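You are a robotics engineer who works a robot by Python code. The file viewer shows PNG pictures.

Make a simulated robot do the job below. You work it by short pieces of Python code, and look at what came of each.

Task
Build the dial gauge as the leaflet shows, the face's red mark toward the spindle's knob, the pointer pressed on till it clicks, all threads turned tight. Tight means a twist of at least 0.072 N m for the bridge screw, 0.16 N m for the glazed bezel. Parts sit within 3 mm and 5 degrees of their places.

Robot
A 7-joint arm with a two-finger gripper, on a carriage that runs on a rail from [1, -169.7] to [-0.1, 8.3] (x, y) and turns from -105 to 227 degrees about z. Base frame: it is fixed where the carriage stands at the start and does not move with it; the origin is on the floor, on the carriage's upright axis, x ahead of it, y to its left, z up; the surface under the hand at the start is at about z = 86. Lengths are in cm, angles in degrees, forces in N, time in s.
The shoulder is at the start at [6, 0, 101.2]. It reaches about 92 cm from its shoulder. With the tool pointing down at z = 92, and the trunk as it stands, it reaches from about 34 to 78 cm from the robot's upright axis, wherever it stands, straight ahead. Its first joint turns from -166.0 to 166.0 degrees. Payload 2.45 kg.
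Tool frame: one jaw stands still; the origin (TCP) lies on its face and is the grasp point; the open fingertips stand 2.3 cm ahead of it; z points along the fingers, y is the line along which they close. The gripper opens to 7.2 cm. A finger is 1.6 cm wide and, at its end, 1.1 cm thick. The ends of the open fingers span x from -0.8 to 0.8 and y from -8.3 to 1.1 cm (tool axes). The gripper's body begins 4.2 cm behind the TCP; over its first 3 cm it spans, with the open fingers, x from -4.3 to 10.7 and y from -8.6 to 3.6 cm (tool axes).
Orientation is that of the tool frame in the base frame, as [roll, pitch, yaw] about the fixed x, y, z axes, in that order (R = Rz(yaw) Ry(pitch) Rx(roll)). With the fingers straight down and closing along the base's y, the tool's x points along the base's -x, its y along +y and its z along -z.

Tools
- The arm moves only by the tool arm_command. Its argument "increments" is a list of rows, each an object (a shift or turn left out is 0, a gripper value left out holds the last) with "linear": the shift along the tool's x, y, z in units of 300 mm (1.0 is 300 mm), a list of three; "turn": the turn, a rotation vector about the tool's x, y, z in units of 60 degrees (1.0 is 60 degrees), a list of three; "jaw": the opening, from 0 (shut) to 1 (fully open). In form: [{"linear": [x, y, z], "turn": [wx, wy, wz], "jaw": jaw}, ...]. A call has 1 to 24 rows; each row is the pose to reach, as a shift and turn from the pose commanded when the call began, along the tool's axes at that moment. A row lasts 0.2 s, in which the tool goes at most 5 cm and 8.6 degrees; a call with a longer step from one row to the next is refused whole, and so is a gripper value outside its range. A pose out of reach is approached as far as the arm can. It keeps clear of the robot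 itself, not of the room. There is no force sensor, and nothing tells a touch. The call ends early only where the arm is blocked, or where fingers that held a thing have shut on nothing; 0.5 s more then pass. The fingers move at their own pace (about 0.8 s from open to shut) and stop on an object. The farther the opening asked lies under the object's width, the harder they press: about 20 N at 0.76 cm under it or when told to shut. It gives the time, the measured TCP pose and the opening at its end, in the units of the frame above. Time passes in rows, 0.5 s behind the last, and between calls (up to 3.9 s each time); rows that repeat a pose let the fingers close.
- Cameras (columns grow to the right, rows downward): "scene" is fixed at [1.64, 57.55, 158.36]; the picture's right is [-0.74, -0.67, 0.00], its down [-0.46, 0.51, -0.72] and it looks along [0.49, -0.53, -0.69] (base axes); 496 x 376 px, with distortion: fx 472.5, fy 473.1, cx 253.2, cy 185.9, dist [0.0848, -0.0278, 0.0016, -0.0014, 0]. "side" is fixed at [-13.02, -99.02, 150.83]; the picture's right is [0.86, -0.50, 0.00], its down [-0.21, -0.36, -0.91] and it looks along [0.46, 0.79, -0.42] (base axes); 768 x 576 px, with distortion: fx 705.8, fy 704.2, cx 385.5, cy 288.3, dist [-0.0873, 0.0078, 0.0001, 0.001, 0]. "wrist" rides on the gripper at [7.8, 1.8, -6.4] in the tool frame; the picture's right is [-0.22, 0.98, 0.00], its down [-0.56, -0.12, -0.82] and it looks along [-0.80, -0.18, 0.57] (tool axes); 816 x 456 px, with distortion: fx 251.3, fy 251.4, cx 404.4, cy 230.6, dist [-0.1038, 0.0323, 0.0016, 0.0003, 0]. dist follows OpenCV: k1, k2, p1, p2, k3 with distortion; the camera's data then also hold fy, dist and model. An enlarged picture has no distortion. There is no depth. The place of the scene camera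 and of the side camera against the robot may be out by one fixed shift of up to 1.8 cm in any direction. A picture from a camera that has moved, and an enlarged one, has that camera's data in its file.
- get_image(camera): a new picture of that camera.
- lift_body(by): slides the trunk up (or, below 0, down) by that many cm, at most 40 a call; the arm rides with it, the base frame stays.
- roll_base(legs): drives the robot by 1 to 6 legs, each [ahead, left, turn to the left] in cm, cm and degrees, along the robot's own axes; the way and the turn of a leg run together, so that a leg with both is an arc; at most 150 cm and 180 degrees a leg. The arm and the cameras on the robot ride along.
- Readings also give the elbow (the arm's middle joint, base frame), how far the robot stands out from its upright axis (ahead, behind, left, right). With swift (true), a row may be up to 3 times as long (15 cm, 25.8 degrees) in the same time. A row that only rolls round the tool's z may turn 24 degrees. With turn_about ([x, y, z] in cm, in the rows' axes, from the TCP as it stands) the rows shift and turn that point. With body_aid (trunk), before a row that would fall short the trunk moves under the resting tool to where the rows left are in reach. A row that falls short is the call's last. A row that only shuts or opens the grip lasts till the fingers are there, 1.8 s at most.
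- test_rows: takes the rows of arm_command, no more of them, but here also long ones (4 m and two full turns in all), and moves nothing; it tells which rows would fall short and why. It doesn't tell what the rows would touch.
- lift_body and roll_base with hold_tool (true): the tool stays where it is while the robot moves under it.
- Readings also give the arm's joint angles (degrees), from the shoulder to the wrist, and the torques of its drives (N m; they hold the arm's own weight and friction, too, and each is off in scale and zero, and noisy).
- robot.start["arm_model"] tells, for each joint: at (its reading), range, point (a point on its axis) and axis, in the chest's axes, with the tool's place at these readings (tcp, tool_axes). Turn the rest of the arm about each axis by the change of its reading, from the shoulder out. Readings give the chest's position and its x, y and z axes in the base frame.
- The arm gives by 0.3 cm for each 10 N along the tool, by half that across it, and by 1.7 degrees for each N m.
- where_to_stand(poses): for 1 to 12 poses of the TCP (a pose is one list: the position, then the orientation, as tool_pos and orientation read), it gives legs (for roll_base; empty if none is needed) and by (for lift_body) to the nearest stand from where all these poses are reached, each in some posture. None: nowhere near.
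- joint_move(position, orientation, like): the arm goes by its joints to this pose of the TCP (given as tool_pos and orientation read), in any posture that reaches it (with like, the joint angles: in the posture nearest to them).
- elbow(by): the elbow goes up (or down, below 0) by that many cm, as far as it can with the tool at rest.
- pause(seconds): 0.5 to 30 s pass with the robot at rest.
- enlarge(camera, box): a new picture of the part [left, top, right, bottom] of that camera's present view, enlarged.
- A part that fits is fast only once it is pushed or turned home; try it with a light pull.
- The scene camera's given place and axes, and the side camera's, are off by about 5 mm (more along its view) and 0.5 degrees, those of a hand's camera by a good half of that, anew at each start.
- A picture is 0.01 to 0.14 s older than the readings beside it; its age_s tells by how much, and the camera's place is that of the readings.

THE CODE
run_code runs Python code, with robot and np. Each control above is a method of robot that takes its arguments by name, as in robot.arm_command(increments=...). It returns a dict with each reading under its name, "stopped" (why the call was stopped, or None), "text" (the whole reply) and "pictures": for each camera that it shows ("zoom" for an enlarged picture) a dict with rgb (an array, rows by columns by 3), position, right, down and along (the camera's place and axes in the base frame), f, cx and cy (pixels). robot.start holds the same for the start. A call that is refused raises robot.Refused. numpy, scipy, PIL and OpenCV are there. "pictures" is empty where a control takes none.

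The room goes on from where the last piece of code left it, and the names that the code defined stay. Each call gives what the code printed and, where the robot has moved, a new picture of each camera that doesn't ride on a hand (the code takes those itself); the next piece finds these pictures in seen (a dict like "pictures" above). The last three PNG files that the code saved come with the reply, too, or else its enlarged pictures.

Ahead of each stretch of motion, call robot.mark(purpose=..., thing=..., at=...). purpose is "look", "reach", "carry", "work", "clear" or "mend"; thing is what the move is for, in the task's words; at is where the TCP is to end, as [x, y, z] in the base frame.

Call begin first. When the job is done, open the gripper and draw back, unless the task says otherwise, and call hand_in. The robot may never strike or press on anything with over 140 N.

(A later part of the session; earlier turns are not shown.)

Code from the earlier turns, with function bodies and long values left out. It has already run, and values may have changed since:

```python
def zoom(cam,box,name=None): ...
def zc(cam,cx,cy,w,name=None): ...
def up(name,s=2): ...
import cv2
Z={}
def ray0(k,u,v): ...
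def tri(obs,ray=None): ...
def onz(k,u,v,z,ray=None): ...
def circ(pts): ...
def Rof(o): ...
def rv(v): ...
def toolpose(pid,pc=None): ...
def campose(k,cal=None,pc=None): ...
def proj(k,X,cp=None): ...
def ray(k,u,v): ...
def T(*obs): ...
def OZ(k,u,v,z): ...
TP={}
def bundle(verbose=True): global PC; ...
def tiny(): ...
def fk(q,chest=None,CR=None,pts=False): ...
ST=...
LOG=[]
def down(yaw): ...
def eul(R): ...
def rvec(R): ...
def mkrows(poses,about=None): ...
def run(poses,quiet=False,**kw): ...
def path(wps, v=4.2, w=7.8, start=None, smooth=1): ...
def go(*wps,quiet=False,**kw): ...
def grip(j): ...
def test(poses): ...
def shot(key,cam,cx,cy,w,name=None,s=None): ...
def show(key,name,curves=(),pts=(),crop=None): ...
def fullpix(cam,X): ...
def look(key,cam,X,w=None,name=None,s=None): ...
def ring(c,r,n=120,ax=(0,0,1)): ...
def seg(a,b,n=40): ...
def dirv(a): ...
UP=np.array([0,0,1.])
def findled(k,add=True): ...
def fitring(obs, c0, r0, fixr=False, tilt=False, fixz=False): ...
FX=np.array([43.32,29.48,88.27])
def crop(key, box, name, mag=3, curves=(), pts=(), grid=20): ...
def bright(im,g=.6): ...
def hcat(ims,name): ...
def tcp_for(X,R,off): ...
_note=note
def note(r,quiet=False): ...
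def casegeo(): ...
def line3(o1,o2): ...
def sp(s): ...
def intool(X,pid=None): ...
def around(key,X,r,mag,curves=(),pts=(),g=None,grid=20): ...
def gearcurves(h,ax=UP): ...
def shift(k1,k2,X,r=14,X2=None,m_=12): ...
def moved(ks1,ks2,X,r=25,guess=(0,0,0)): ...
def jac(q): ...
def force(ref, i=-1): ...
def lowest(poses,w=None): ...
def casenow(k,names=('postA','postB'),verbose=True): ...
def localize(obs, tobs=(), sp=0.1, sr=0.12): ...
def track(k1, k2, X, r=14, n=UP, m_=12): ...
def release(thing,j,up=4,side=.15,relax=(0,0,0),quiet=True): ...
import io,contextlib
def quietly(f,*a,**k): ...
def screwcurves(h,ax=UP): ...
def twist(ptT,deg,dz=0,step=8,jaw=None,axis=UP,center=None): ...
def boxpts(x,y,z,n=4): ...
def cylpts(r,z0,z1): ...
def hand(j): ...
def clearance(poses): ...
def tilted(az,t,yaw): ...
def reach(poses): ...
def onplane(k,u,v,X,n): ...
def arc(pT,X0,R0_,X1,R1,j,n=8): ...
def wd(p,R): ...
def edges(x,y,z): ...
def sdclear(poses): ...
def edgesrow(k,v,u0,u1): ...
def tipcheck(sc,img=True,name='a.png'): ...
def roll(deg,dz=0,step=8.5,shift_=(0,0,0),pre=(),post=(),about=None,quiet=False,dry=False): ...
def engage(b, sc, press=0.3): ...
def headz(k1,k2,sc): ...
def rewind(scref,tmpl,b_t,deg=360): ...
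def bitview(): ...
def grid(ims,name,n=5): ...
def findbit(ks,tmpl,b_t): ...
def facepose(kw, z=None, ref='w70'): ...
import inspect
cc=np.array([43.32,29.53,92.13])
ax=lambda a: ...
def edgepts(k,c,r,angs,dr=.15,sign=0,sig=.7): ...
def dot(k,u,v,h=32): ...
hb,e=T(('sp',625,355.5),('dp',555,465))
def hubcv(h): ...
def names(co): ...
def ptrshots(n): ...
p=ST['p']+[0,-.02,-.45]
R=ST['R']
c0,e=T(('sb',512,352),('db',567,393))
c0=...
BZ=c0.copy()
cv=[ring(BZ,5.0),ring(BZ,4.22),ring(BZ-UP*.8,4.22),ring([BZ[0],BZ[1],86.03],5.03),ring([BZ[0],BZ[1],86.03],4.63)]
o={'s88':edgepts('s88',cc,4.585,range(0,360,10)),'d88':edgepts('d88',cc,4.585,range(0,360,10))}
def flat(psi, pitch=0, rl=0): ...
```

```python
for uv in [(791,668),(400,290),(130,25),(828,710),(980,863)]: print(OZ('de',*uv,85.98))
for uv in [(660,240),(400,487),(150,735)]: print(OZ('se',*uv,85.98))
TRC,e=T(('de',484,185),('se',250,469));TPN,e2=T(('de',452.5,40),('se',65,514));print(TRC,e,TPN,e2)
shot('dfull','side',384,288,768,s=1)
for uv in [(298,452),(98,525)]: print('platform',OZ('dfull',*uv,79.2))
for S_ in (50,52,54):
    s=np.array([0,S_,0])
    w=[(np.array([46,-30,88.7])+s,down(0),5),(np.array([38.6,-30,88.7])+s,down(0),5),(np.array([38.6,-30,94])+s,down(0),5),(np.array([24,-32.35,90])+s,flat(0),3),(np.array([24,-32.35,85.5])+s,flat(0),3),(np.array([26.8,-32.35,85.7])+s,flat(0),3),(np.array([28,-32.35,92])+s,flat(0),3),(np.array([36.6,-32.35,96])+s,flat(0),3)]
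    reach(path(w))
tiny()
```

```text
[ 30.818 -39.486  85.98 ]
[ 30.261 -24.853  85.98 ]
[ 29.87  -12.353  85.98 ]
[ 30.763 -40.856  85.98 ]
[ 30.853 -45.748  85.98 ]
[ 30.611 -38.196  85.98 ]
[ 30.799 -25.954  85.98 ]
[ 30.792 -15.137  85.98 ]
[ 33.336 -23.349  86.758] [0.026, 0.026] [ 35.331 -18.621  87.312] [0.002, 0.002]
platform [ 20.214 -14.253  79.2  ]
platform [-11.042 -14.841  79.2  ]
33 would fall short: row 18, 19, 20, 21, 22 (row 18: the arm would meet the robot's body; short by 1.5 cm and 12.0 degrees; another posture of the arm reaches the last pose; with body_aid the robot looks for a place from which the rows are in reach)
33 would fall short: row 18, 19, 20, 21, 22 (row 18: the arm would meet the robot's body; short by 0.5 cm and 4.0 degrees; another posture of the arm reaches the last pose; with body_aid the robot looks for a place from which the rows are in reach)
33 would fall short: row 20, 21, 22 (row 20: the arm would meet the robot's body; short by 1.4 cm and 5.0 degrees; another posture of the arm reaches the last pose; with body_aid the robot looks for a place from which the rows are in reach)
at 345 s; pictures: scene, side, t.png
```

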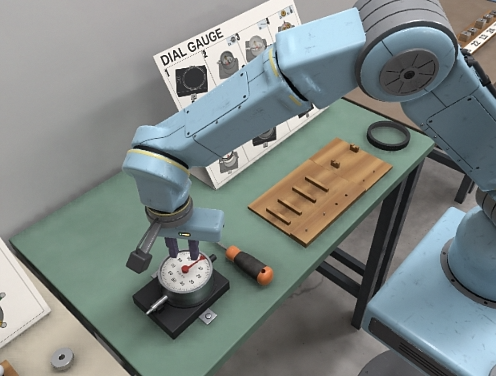

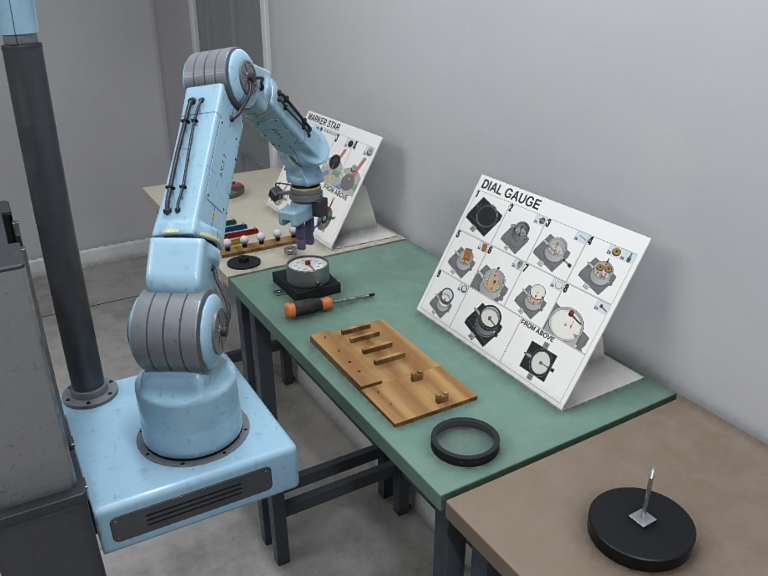

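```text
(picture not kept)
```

```python
s=np.array([-.36,59,0])
w=[(np.array([46,-30,88.7])+s,down(0),5),(np.array([38.6,-30,88.7])+s,down(0),5),(np.array([38.6,-30,94])+s,down(0),5),(np.array([23,-32.35,90])+s,flat(0),3),(np.array([23,-32.35,85.2])+s,flat(0),3),(np.array([26.8,-32.35,85.5])+s,flat(0),3),(np.array([28,-32.35,92])+s,flat(0),3),(np.array([36.6,-32.35,96])+s,flat(0),3)]
if reach(path(w)):
    robot.mark(purpose='reach',thing='glazed bezel',at=[45.6,-29.85,88.7])
    ch0=ST['chest'].copy();pm0=LOG[-1]['pm'].copy()
    r=robot.roll_base(legs=[[0,-59,0]]);print(r['text'])
    d=np.array(r['chest position'])-ch0;print(d,np.array(r['tool_pos'])-pm0)
    ST['p']=ST['p']+[d[0],d[1],0];note(r)
```

```text
33 every row is in reach
clock: 348.3
tool_pos: [44.51, -29.4, 98.46]
orientation: [-179.9, 0.1, 123.7]
gripper_width: 2.21
joint angles: [-55.8, 38.0, -14.0, 92.1, -5.3, 60.1, 77.7]
joint torques: [-0.71, -20.02, 0.21, -6.83, -0.08, 0.32, -0.12]
elbow: [22.95, -46.33, 133.89]
trunk travel left (down, up): [-52.5, 6.5]
robot x, y, heading: [0.54, -68.91, -0.1]
stands out: [49.6, 22.8, 98.6, 121.7]
chest position: [0.31, -69.17, 104.2]
chest axes: [[1.0, -0.0061, 0.0003], [0.0061, 1.0, 0.0001], [-0.0003, -0.0001, 1.0]]
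[  0.24 -59.14  -0.04] [  0.52 -59.46   0.06]
[140] t=348.3 pos [ 44.51 -29.4   98.46] err [ 0.32 -0.38  0.05] rot err [-0.1  0.  -0.3] w 2.21 stop None
    q [-55.8  38.  -14.   92.1  -5.3  60.1  77.7] tau [ -0.71 -20.02   0.21  -6.83  -0.08   0.32  -0.12] chest z 104.2
at 348 s; pictures: scene, side
```

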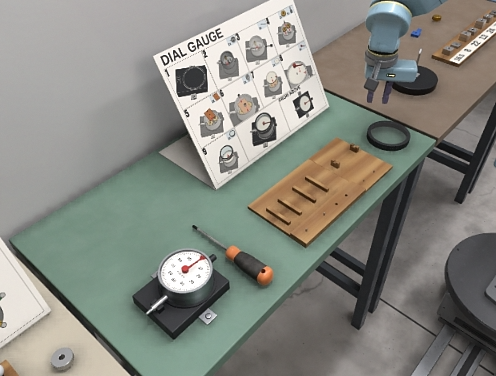

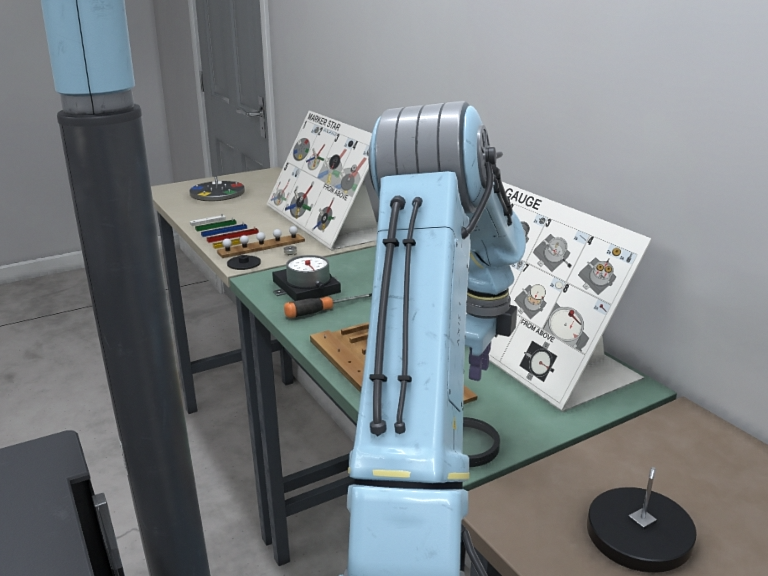

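```python
L=LOG[-2];print(L['pm']-L['cp'],rvec(L['Rm']@L['cR'].T))
shot('w89','wrist',408,228,816);look('s89','scene',ST['p']+UP*1.5,82);look('d89','side',ST['p'],128)
p_,R_=toolpose(140)
show('w89','a.png',[ring(BZ,5),ring(BZ,4.24)],[TRC,TPN,hb])
tps=[p_+R_@np.array(x) for x in (TP['led'],TP['f+'],TP['f-'],[.76,-2.26,2.29],[-.74,-2.26,2.3])]
show('s89','b.png',[],tps);show('d89','c.png',[],tps)
```

```text
[ 0.044 -0.058 -0.01 ] [-0.222 -0.029 -0.144]
at 348 s; pictures: a.png, b.png, c.png
```

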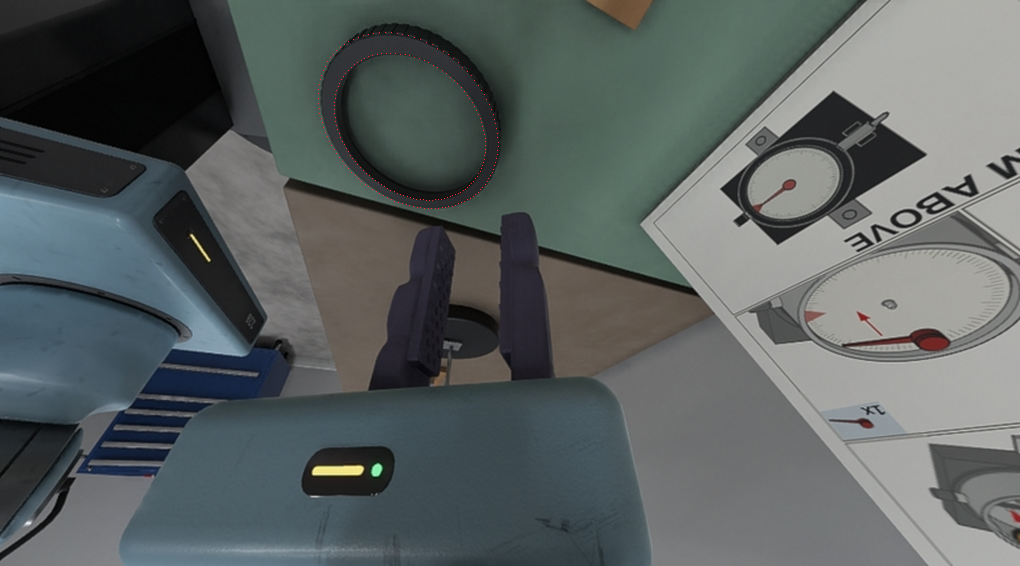

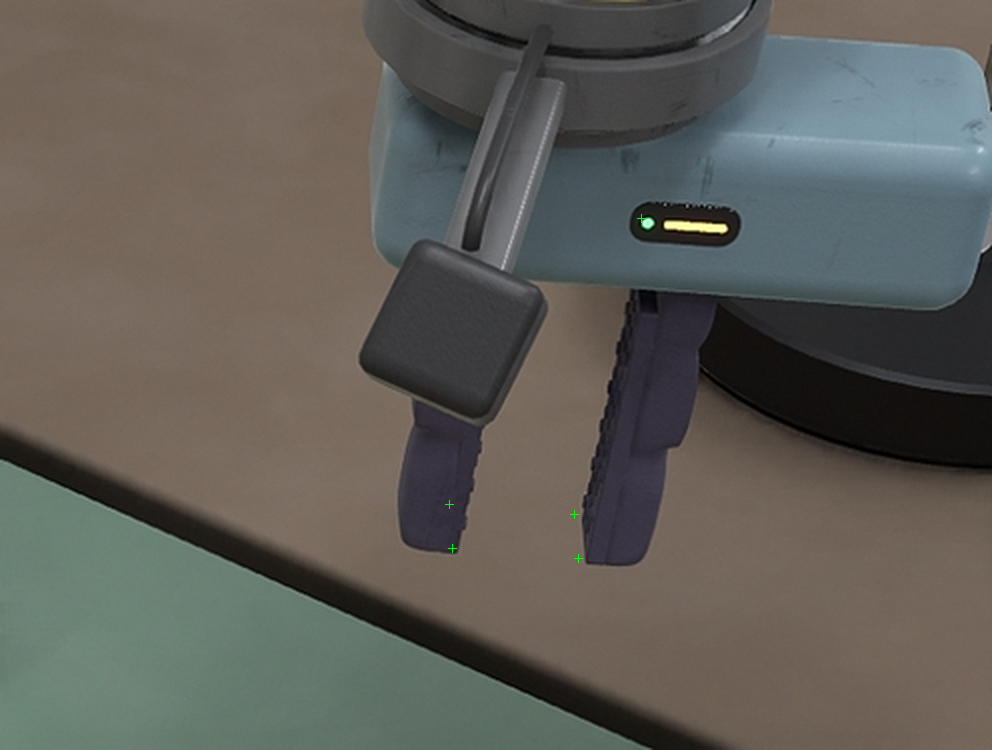

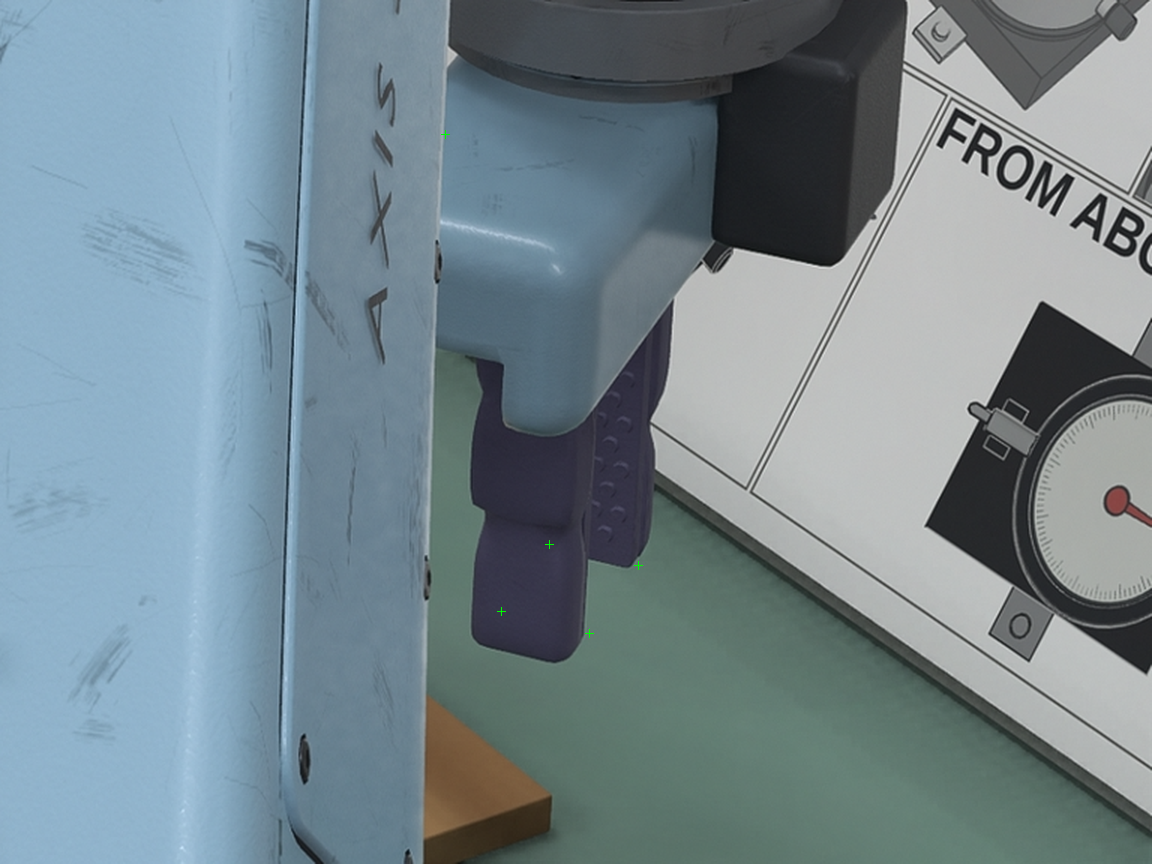

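```python
localize([],[('s89',TP['led'],647,223),('s89',TP['f+'],458,554),('s89',[.76,-2.26,2.29],587,564),('d89',TP['f-'],631,567)],sp=.2)
ST['p']=toolpose(140)[0]+[0,.06,.03];ST['R']=rv([0,0,-.25])@ST['R']
Rg=down(0);a=np.array([45.9,-30.35,88.7]);b=np.array([38.9,-30.35,88.7])
rows=path([(a+UP*3,Rg,4.0),(a,Rg,4.0,1.8)]);clearance(rows)
rows2=path([(b,Rg,4.0,.9)],start=(a,Rg,4.0))
if reach(rows+rows2):
    run(rows)
    robot.mark(purpose='work',thing='glazed bezel',at=b.tolist());run(rows2)
shot('w90','wrist',340,110,400);look('s90','scene',[33.5,-32.35,87],82)
B1=np.array([33.54,-32.35,87.61])
bright(show('w90',None,[ring(B1,5),ring(B1,4.24)]),.7).save('a.png');bright(show('s90',None,[ring(B1,5),ring(B1,4.24)]),.7).save('b.png')
```

```text
loc [-0.151  0.033 -0.022 -0.045  0.029 -0.009] res [ 0.7 -0.1  0.4 -0.6 -1.9 -0.7 -1.   1. ] vs cmd [ 0.173 -0.344  0.028]
clearance {('fing', 'table'): 0.37}
19 every row is in reach
[141] t=350.6 pos [ 46.05 -30.66  88.55] err [ 0.15 -0.31 -0.15] rot err [-0.2 -0.   0.1] w 4.01 stop None
    q [-43.6  46.4   1.6  94.5 -13.9  45.8  33.9] tau [ -1.07 -21.4    1.65  -6.09  -0.06   0.26  -0.07] chest z 104.2
[142] t=352.7 pos [ 38.96 -30.6   88.61] err [ 0.06 -0.25 -0.09] rot err [-0.2 -0.1 -0. ] w 4.01 stop None
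    q [-49.5  41.7   1.1 105.4 -11.4  38.3  41.4] tau [ -0.94 -19.6    1.87  -4.88   0.     0.22  -0.15] chest z 104.2
at 353 s; pictures: scene, side, a.png, b.png
```

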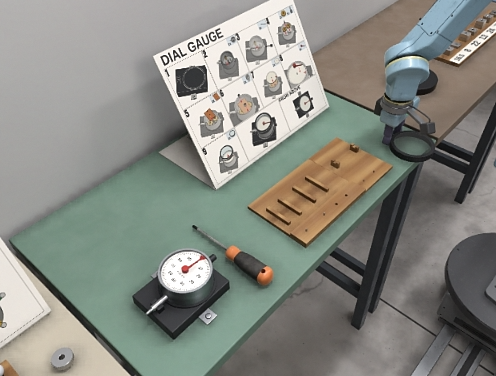

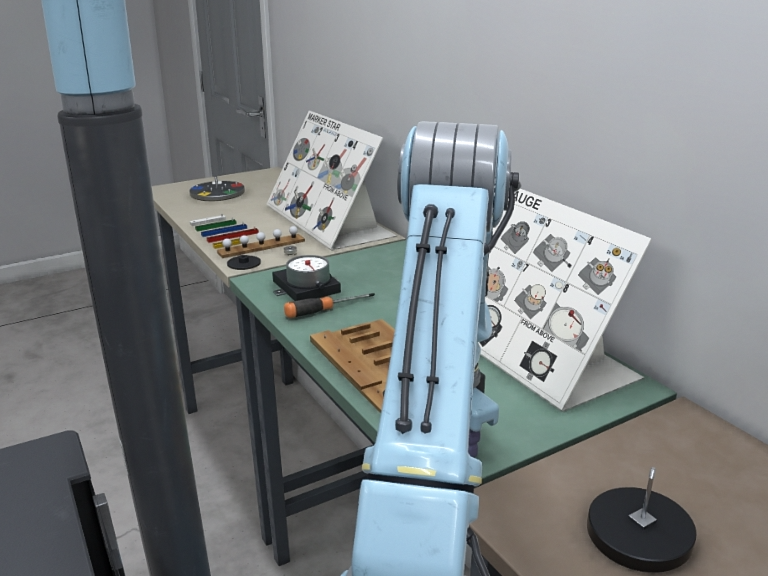

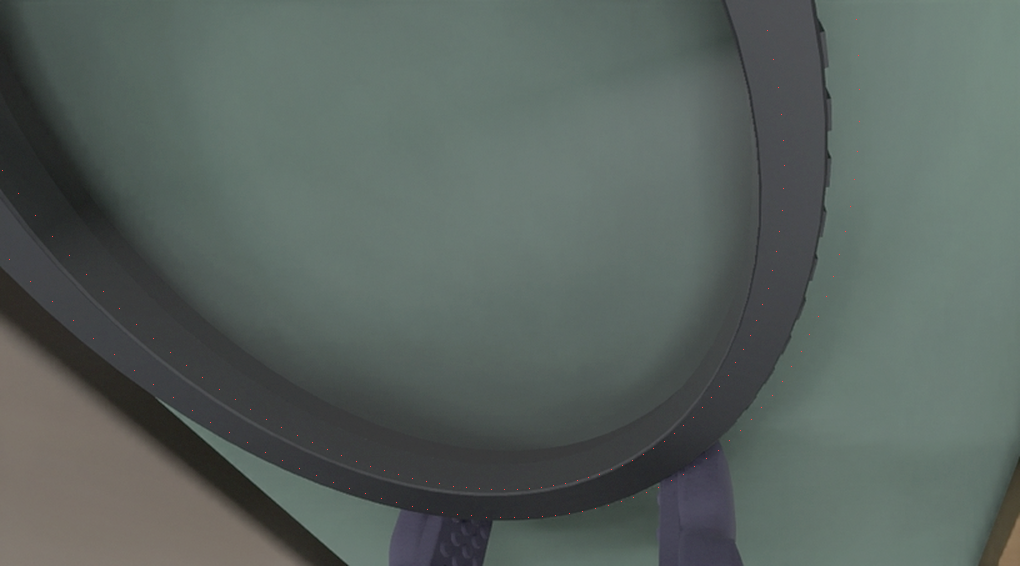

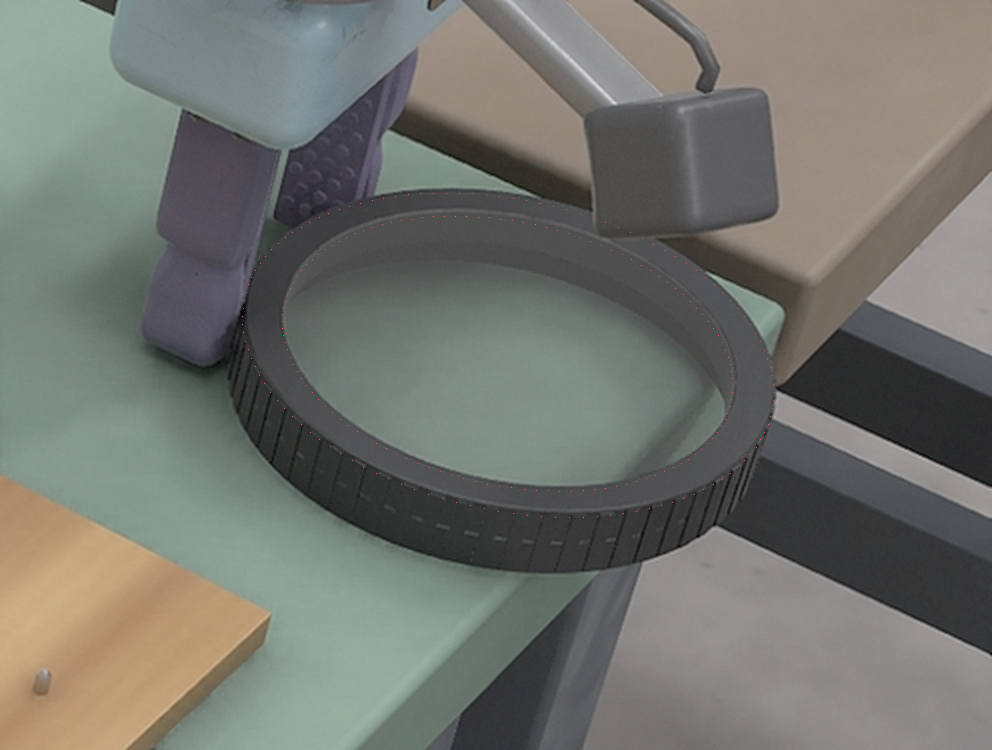

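```python
for it in range(2):
    B1=fitring({'s90':edgepts('s90',B1,4.246,range(0,360,8),dr=.2)},B1,4.246,fixr=True,fixz=True)[:3]
Rf=flat(0);p0=ST['p']
pg=np.array([B1[0]-4.55-2.3,B1[1],86.03]);print(pg)
rows=path([(p0+[.8,0,3.5],None,4.0,2),(np.array([25,B1[1],91.]),Rf,3.0),(pg+[-1.9,0,-.35],Rf,3.0,2.5),(pg+[-.9,0,-.35],Rf,3.0,1)])
clearance(rows)
m=9
for p,R,j in rows[1:]:
    for k,c_ in hand(j).items():
        X=p+c_@R.T;m=min(m,np.maximum(np.linalg.norm(X[:,:2]-B1[:2],axis=1)-5,np.abs(X[:,2]-86.8)-.8).min())
print('bezel clearance',m)
if reach(rows) and m>.25:
    robot.mark(purpose='reach',thing='glazed bezel',at=pg.tolist());run(rows)
    shot('w91','wrist',400,120,330);look('s91','scene',[31.5,-32.35,87],82);look('d91','side',[31.5,-32.35,87],128)
    cv=[ring(B1,5),ring(B1,4.24),ring(B1-UP*1.56,5)]
    for k,n in (('w91','a.png'),('s91','b.png'),('d91','c.png')): bright(show(k,None,cv),.7).save(n)
```

```text
ring [ 33.612 -32.496  87.61    4.246   0.     -0.   ] rms 0.026
ring [ 33.622 -32.528  87.61    4.249  -0.      0.   ] rms 0.027
[ 26.772 -32.528  86.03 ]
clearance {('fing', 'table'): 1.34}
bezel clearance 0.45652005504524684
22 every row is in reach
[143] t=358.1 pos [ 25.99 -32.71  85.55] err [ 0.12 -0.18 -0.13] rot err [ 0.1 -0.  -0.3] w 3.02 stop None
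    q [-101.6   66.2  -15.2  125.  -113.7   89.9   72.9] tau [ -0.87 -19.29  -1.55   0.25   0.09   1.06  -0.13] chest z 104.17
at 358 s; pictures: scene, side, a.png, b.png, c.png
```

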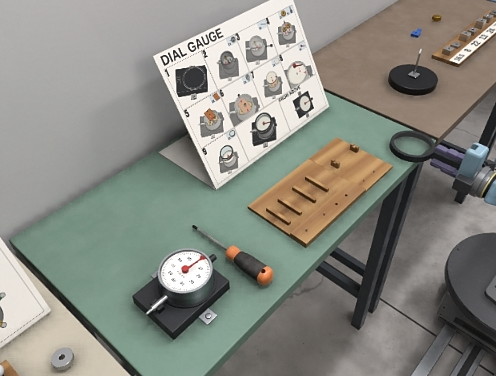

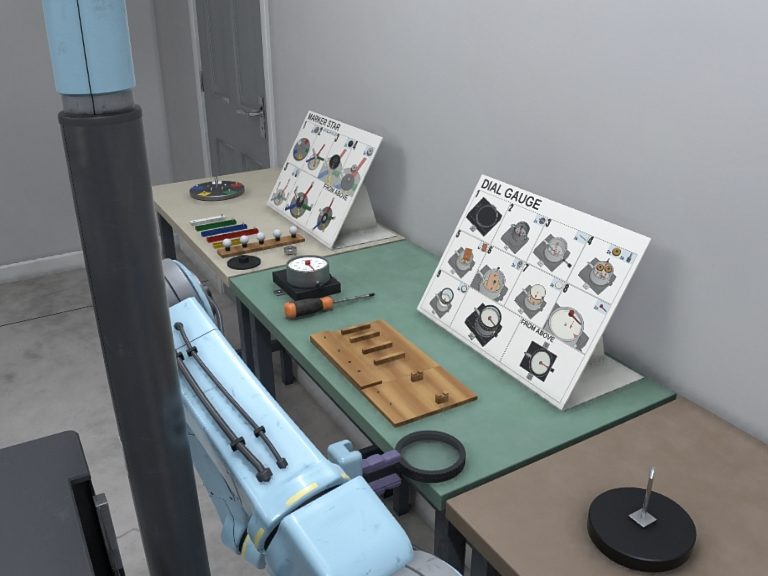

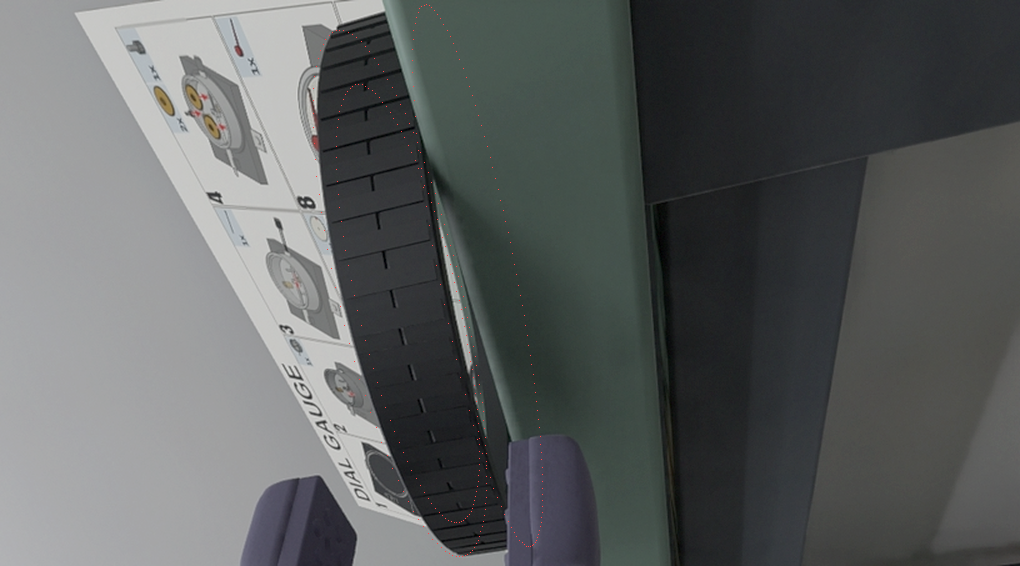

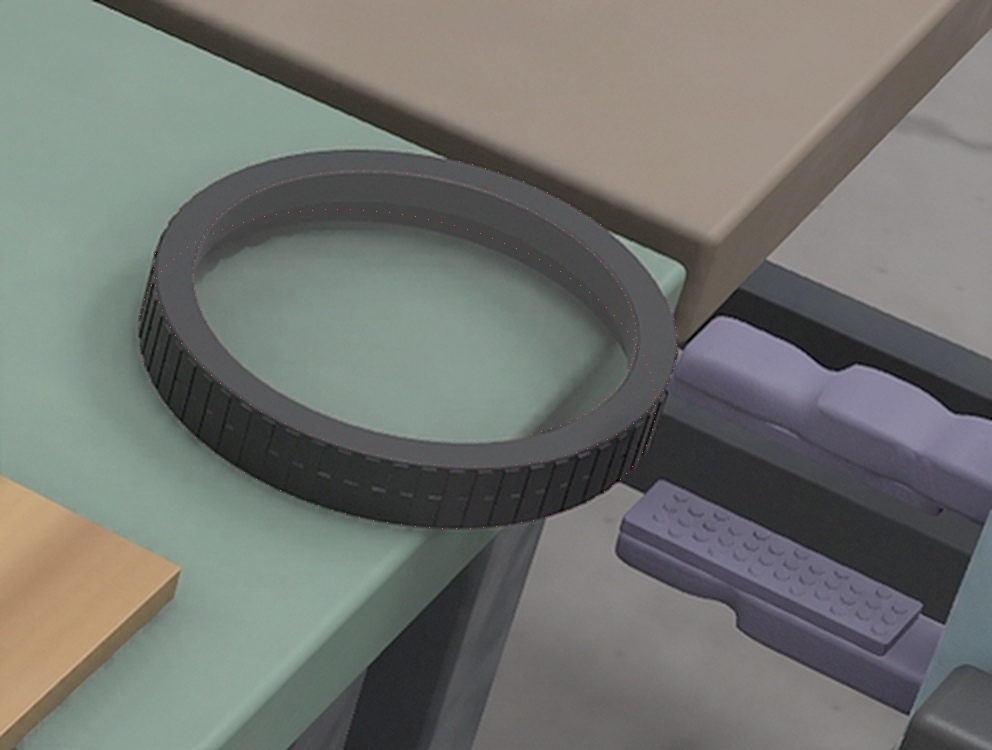

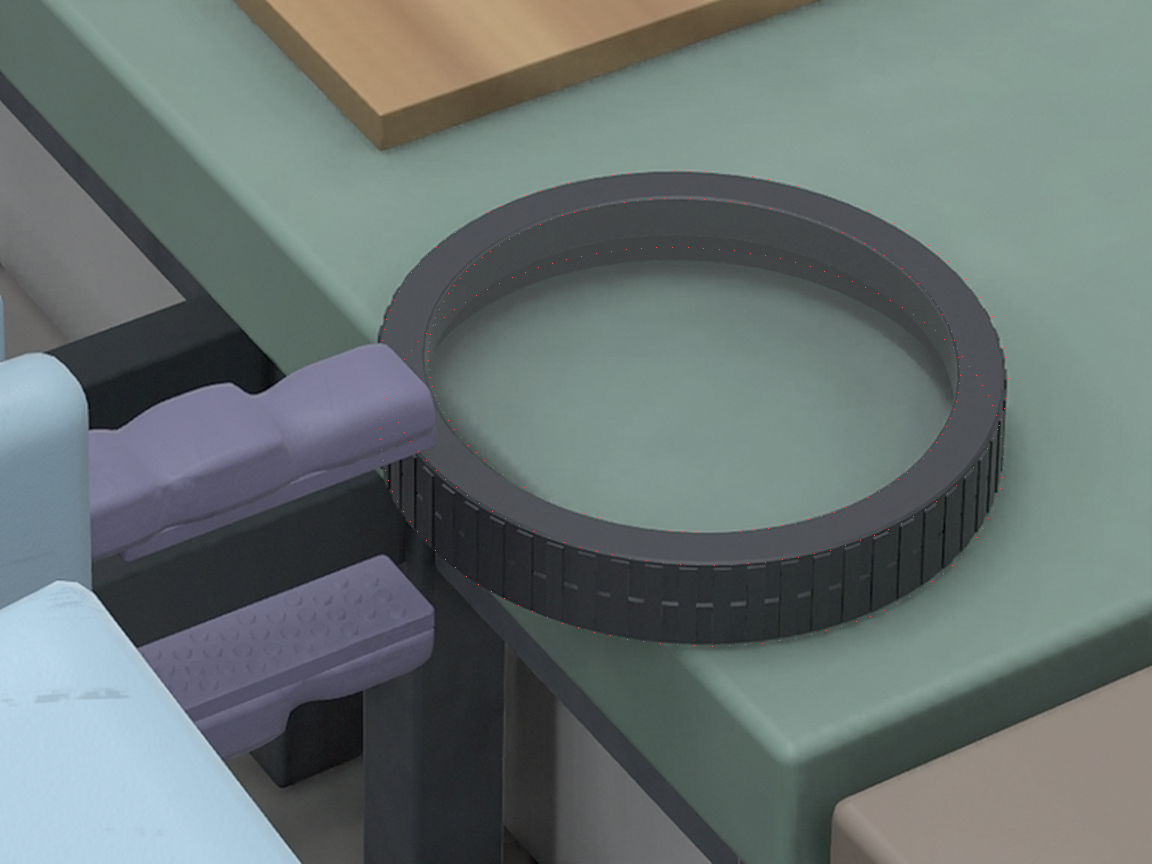

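```python
fp,e=T(('s91',659,479),('d91',435,608));fm,e2=T(('s91',621,518),('d91',385,554));print(fp,e,fm,e2,(fp+fm)/2)
B1=fitring({'s91':edgepts('s91',B1,4.246,range(0,360,8),dr=.12),'d91':edgepts('d91',B1,4.246,range(-150,150,8),dr=.12)},B1,4.246)[:3]
B2=fitring({'s91':edgepts('s91',B1,5,range(215,370,6),dr=.15),'d91':edgepts('d91',B1,5,range(-25,130,6),dr=.15)},B1,5,fixr=True)[:3]
bb=B1-UP*1.56
B3=fitring({'s91':edgepts('s91',bb,5,range(40,130,6),dr=.15),'d91':edgepts('d91',bb,5,range(200,320,6),dr=.15)},bb,5.02,fixr=True)[:3]
localize([],[('s91',TP['f+'],659,479),('d91',TP['f+'],435,608),('s91',TP['f-'],621,518),('d91',TP['f-'],385,554)],sp=.3)
print(toolpose(143)[0],intool(B1))
```

```text
[ 28.248 -33.433  85.528] [0.003, 0.003] [ 28.26  -31.902  85.493] [0.002, 0.002] [ 28.254 -32.667  85.51 ]
ring [ 33.577 -32.504  87.603   4.244   0.      0.   ] rms 0.023
ring [ 33.577 -32.513  87.605   5.     -0.     -0.   ] rms 0.016
ring [ 33.581 -32.498  86.102   5.02   -0.      0.   ] rms 0.006
loc [-0.043  0.041  0.043 -0.012 -0.     0.011] res [ 0.1  0.6 -0.2  0.4  0.1 -0.3  0.4 -0.5] vs cmd [ 0.075 -0.141 -0.087]
[ 25.947 -32.669  85.593] [-0.206 -2.01   7.629]
at 358 s; pictures: none, as the robot has not moved
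```

```python
p=ST['p'];R=ST['R']
run([(p+[.3,.1,.12],R,2.3),(p+[.6,.16,.28],R,2.3),(p+[.68,.16,.42],R,2.3)])
look('s92','scene',[31.5,-32.35,87],82);look('d92','side',[31.5,-32.35,87],128)
print(moved(('s91','d91'),('s92','d92'),(fp+fm)/2-[2.5,0,0],r=22,guess=(.68,.16,.42)))
print(moved(('s91','d91'),('s92','d92'),B1+[4.6,0,0],r=40))
hcat([around('s92',fp+[0,.7,1.2],130,2.5,g=.7),around('d92',fp+[0,.7,1.2],162,2,g=.7)],'a.png')
```

```text
[144] t=359.0 pos [ 26.72 -32.46  85.95] err [ 0.17 -0.09 -0.15] rot err [ 0.1 -0.  -0.3] w 2.3 stop None
    q [-101.    65.7  -15.9  125.1 -114.5   89.4   72.8] tau [ -0.74 -18.64  -1.76   0.48   0.07   1.08  -0.17] chest z 104.17
(array([0.688, 0.16 , 0.442]), [0.006, 0.006])
(array([ 0.01 ,  0.002, -0.002]), [0.006, 0.006])
at 359 s; pictures: scene, side, a.png
```

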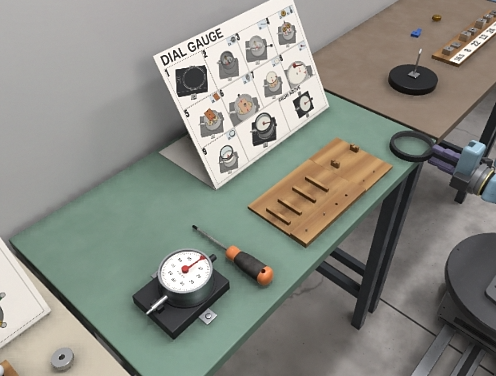

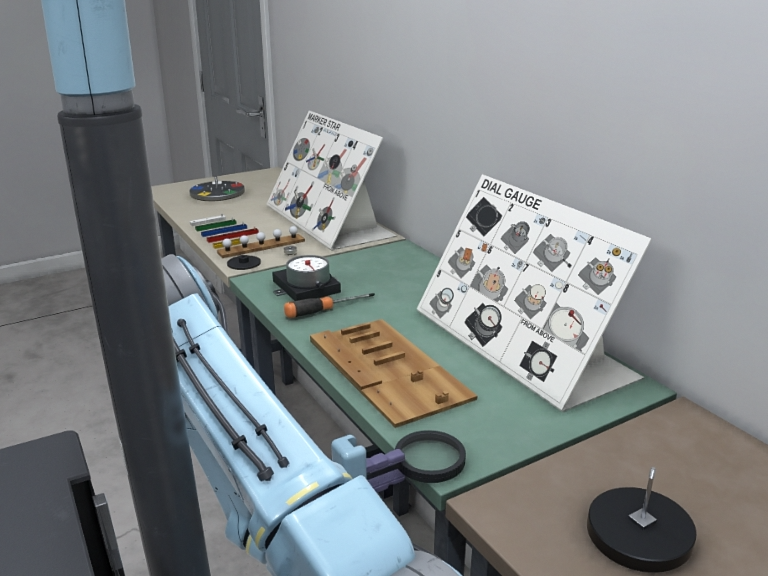

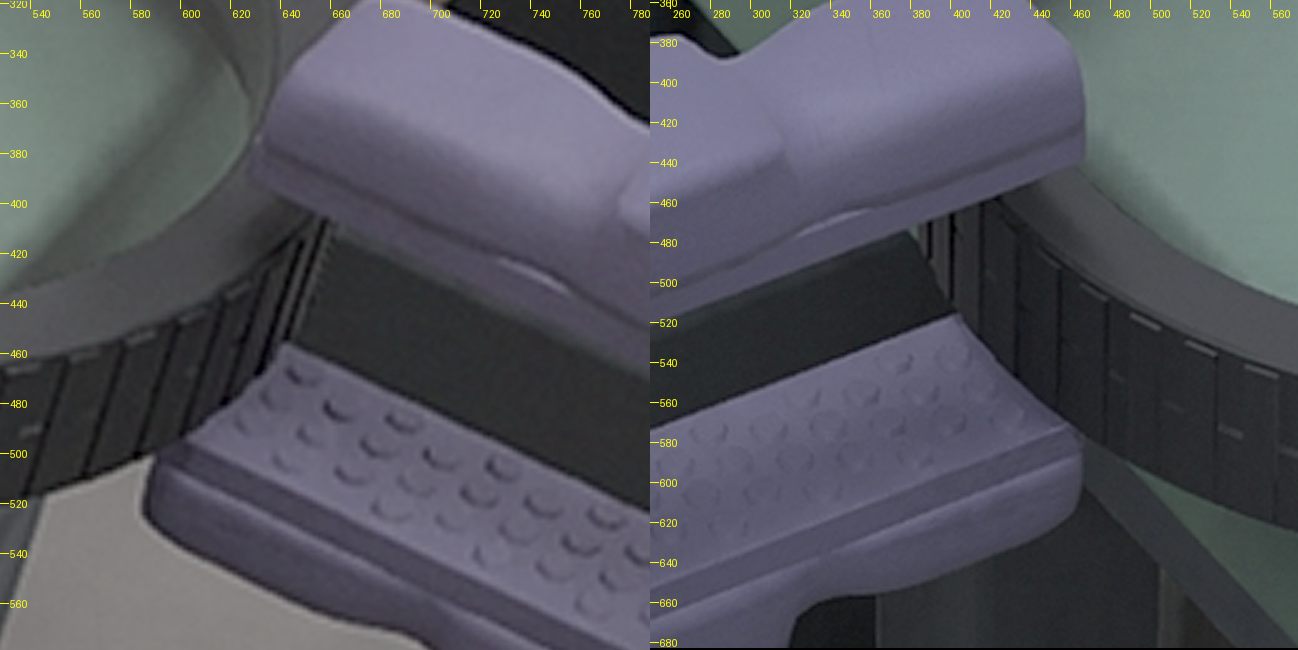

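```python
p=ST['p']+[.01,0,.04];R=ST['R']
run([(p,R,2.3),(p,R,.6)])
robot.mark(purpose='carry',thing='glazed bezel',at=[36.4,29.56,91.8])
run([(p+[.05,0,.2],R,None),(p+[.2,0,.6],R,None)])
look('s93','scene',[31.5,-32.35,87],82);look('d93','side',[31.5,-32.35,87],128);shot('w93','wrist',400,120,330)
def bezfit(ks,kd,c0,dr=.15,sa=range(0,360,8),da=range(-150,150,8)):
    for it in range(2):
        with contextlib.redirect_stdout(io.StringIO()): c0=fitring({ks:edgepts(ks,c0,4.246,sa,dr=dr*1.5),kd:edgepts(kd,c0,4.246,da,dr=dr*1.5)},c0,4.246,fixr=True)[:3]
    return fitring({ks:edgepts(ks,c0,4.246,sa,dr=dr),kd:edgepts(kd,c0,4.246,da,dr=dr)},c0,4.246,fixr=True,tilt=True)
x=bezfit('s93','d93',B1+[.2,0,.6]);B2=x[:3];n_=[x[4],x[5],1]
cv=[ring(B2,5,ax=n_),ring(B2,4.24,ax=n_)]
for k,n in (('w93','a.png'),('s93','b.png'),('d93','c.png')): bright(show(k,None,cv),.7).save(n)
```

```text
[145] t=359.7 pos [ 26.68 -32.54  86.18] err [ 0.12 -0.17  0.04] rot err [ 0.1 -0.  -0.3] w 1.57 stop None
    q [-101.1   65.5  -15.9  125.2 -114.5   89.4   72.7] tau [ -1.23 -18.21  -1.88  -0.13   0.13   1.22  -0.19] chest z 104.17
[146] t=360.6 pos [ 26.75 -32.53  86.69] err [-0.01 -0.16 -0.05] rot err [ 0.1  0.1 -0.3] w 1.52 stop None
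    q [-101.    64.7  -16.2  125.6 -114.7   89.2   72.4] tau [ -1.2  -18.9   -1.78   0.58   0.22   1.31  -0.23] chest z 104.17
ring [ 33.753 -32.456  88.163   4.245   0.015   0.001] rms 0.027
at 361 s; pictures: scene, side, a.png, b.png, c.png
```

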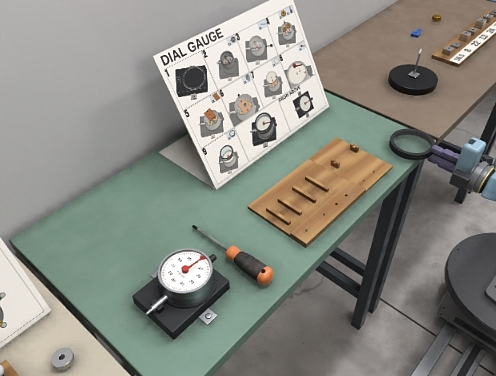

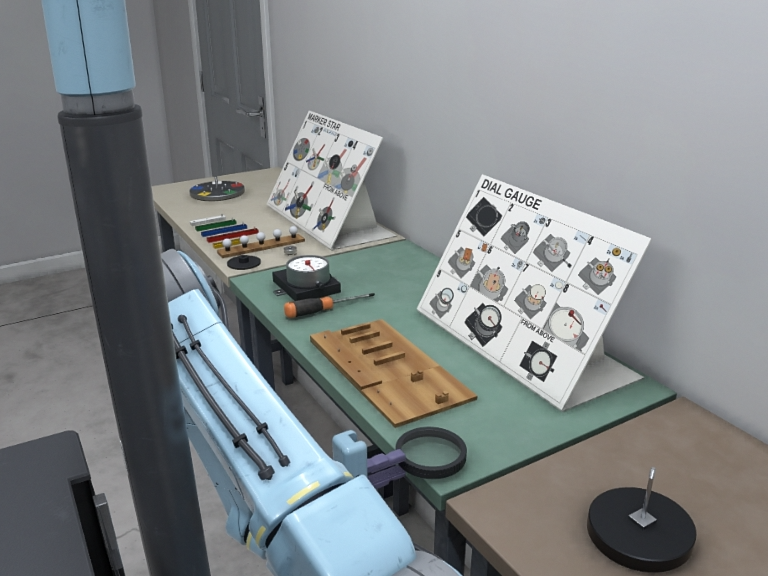

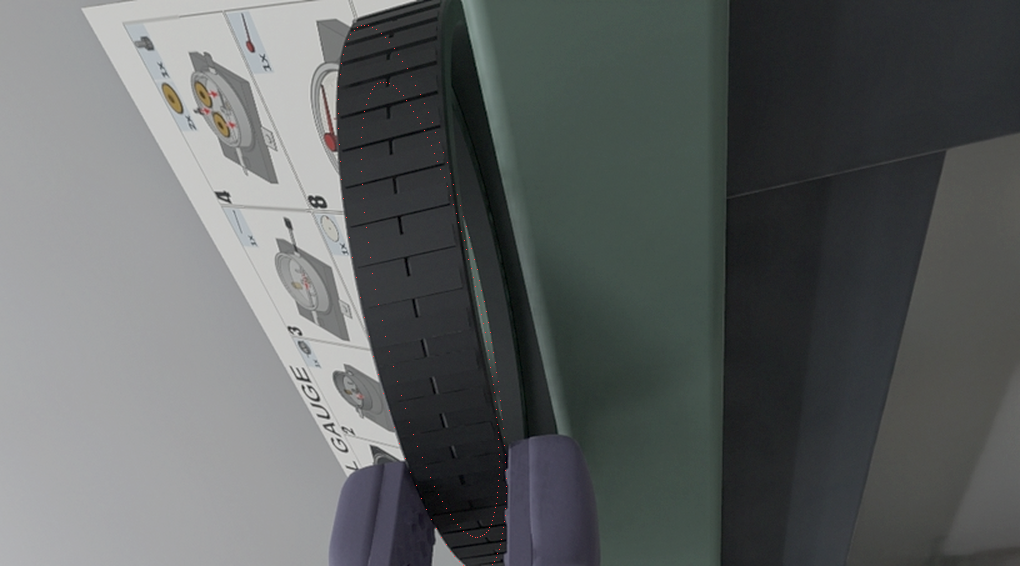

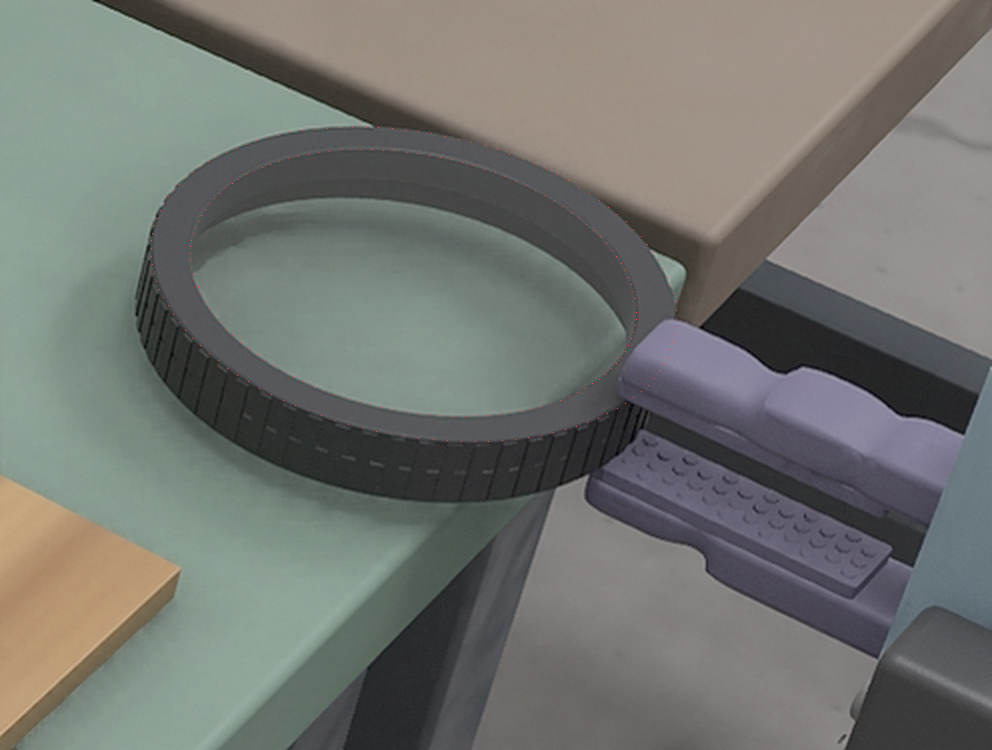

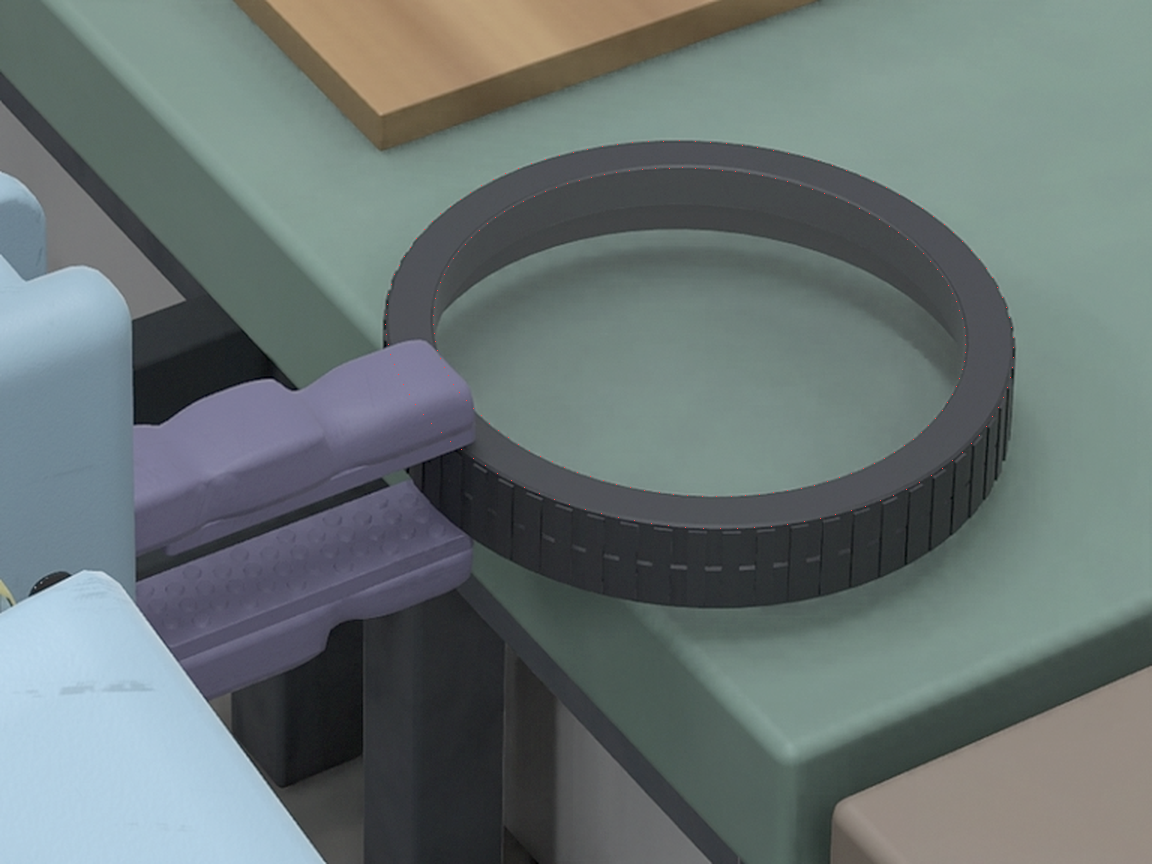

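```python
p=ST['p'];R=ST['R']
rows=path([(p+[2.5,0,3.5],None,None,1.8),(np.array([36.3,p[1],94.3]),None,None,2.5)]);clearance(rows)
if reach(rows): run(rows)
shot('w94','wrist',400,120,330)
def wshift(k1,k2,pts=((395,185),(415,300),(440,415),(390,70))):
    o=[]
    for u,v in pts:
        u,v=int(u/1.25),int(v/1.25);f=lambda k,r:cv2.resize(Z[k]['rgb'][v-r:v+r,u-r:u+r],None,fx=4,fy=4,interpolation=cv2.INTER_CUBIC)
        _,mx,_,l=cv2.minMaxLoc(cv2.matchTemplate(f(k2,48),f(k1,24),cv2.TM_CCOEFF_NORMED));o.append(((np.array(l)-96)/4*1.25,round(mx,2)))
    print(o)
wshift('w93','w94')
bright(show('w94',None),.7).save('a.png')
```

```text
clearance {('fing', 'table'): 0.82}
7 every row is in reach
[147] t=362.4 pos [ 36.38 -32.49  94.21] err [ 0.08 -0.12 -0.09] rot err [ 0.1  0.1 -0.3] w 1.52 stop None
    q [ -93.2   55.1  -25.5  127.4 -126.4   82.5   70.5] tau [ -1.09 -17.44  -2.49  -1.23   0.04   1.29  -0.13] chest z 104.17
[(array([0., 0.]), 0.97), (array([0., 0.]), 0.95), (array([0., 0.]), 0.92), (array([0.312, 0.   ]), 0.97)]
at 362 s; pictures: scene, side, a.png
```

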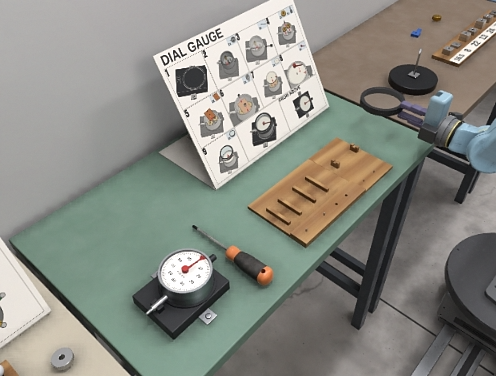

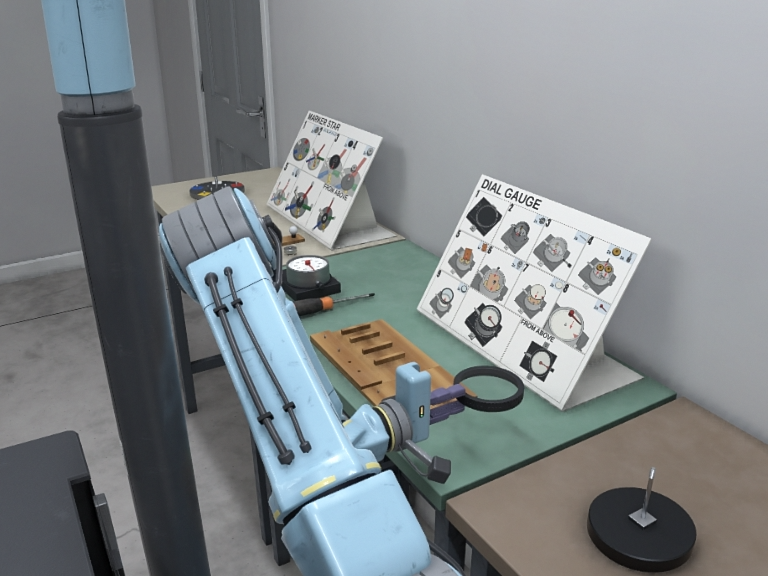

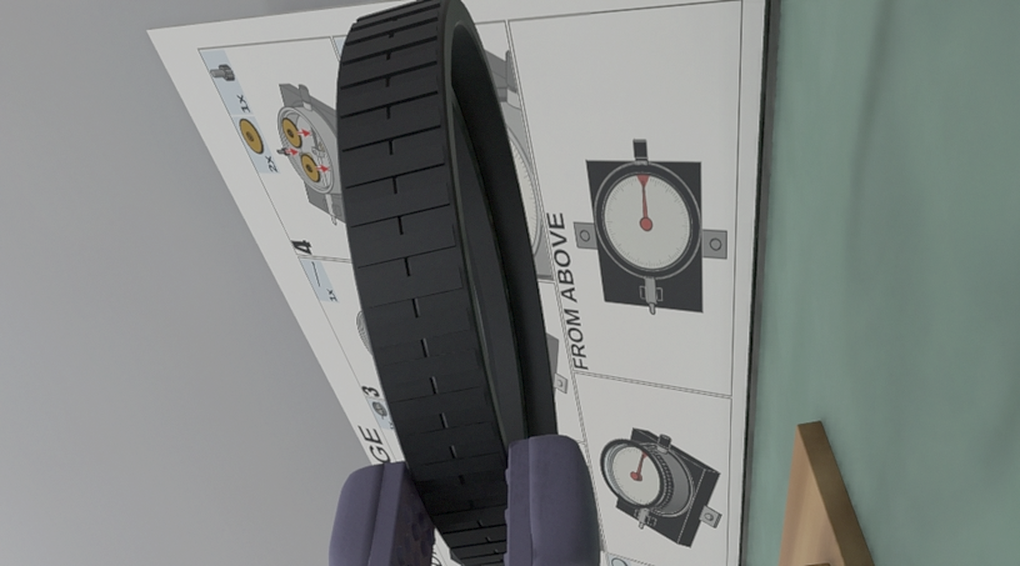

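```python
ch0=ST['chest'].copy();pm0=LOG[-1]['pm'].copy()
r=robot.roll_base(legs=[[0,62,0]]);print(r['stopped'],r['robot x, y, heading'])
d=np.array(r['tool_pos'])-pm0;print(np.array(r['chest position'])-ch0,d)
ST['p']=ST['p']+[d[0],d[1],0];note(r)
shot('w95','wrist',400,120,330);wshift('w93','w95')
look('s95','scene',FX+UP*4.5,90);look('d95','side',FX+UP*3,128)
x=bezfit('s95','d95',B2+LOG[-1]['pm']-LOG[145]['pm']);B3=x[:3];n_=[x[4],x[5],1]
cv=[ring(B3,5,ax=n_),ring(B3,4.24,ax=n_)]
for k,n in (('w95','a.png'),('s95','b.png'),('d95','c.png')): bright(show(k,None,cv),.7).save(n)
```

```text
None [-0.12, -7.1, -0.3]
[-0.23 62.07  0.02] [-0.26 62.26 -0.02]
[148] t=365.8 pos [36.12 29.77 94.19] err [ 0.08 -0.12 -0.11] rot err [ 0.1  0.1 -0.2] w 1.52 stop None
    q [ -93.3   55.1  -25.4  127.2 -126.3   82.5   70.3] tau [ -0.99 -18.02  -2.91  -1.18  -0.09   1.27  -0.12] chest z 104.19
[(array([0., 0.]), 0.97), (array([0., 0.]), 0.94), (array([0., 0.]), 0.92), (array([0., 0.]), 0.97)]
ring [42.955 29.757 95.695  4.245  0.012 -0.002] rms 0.032
at 366 s; pictures: scene, side, a.png, b.png, c.png
```

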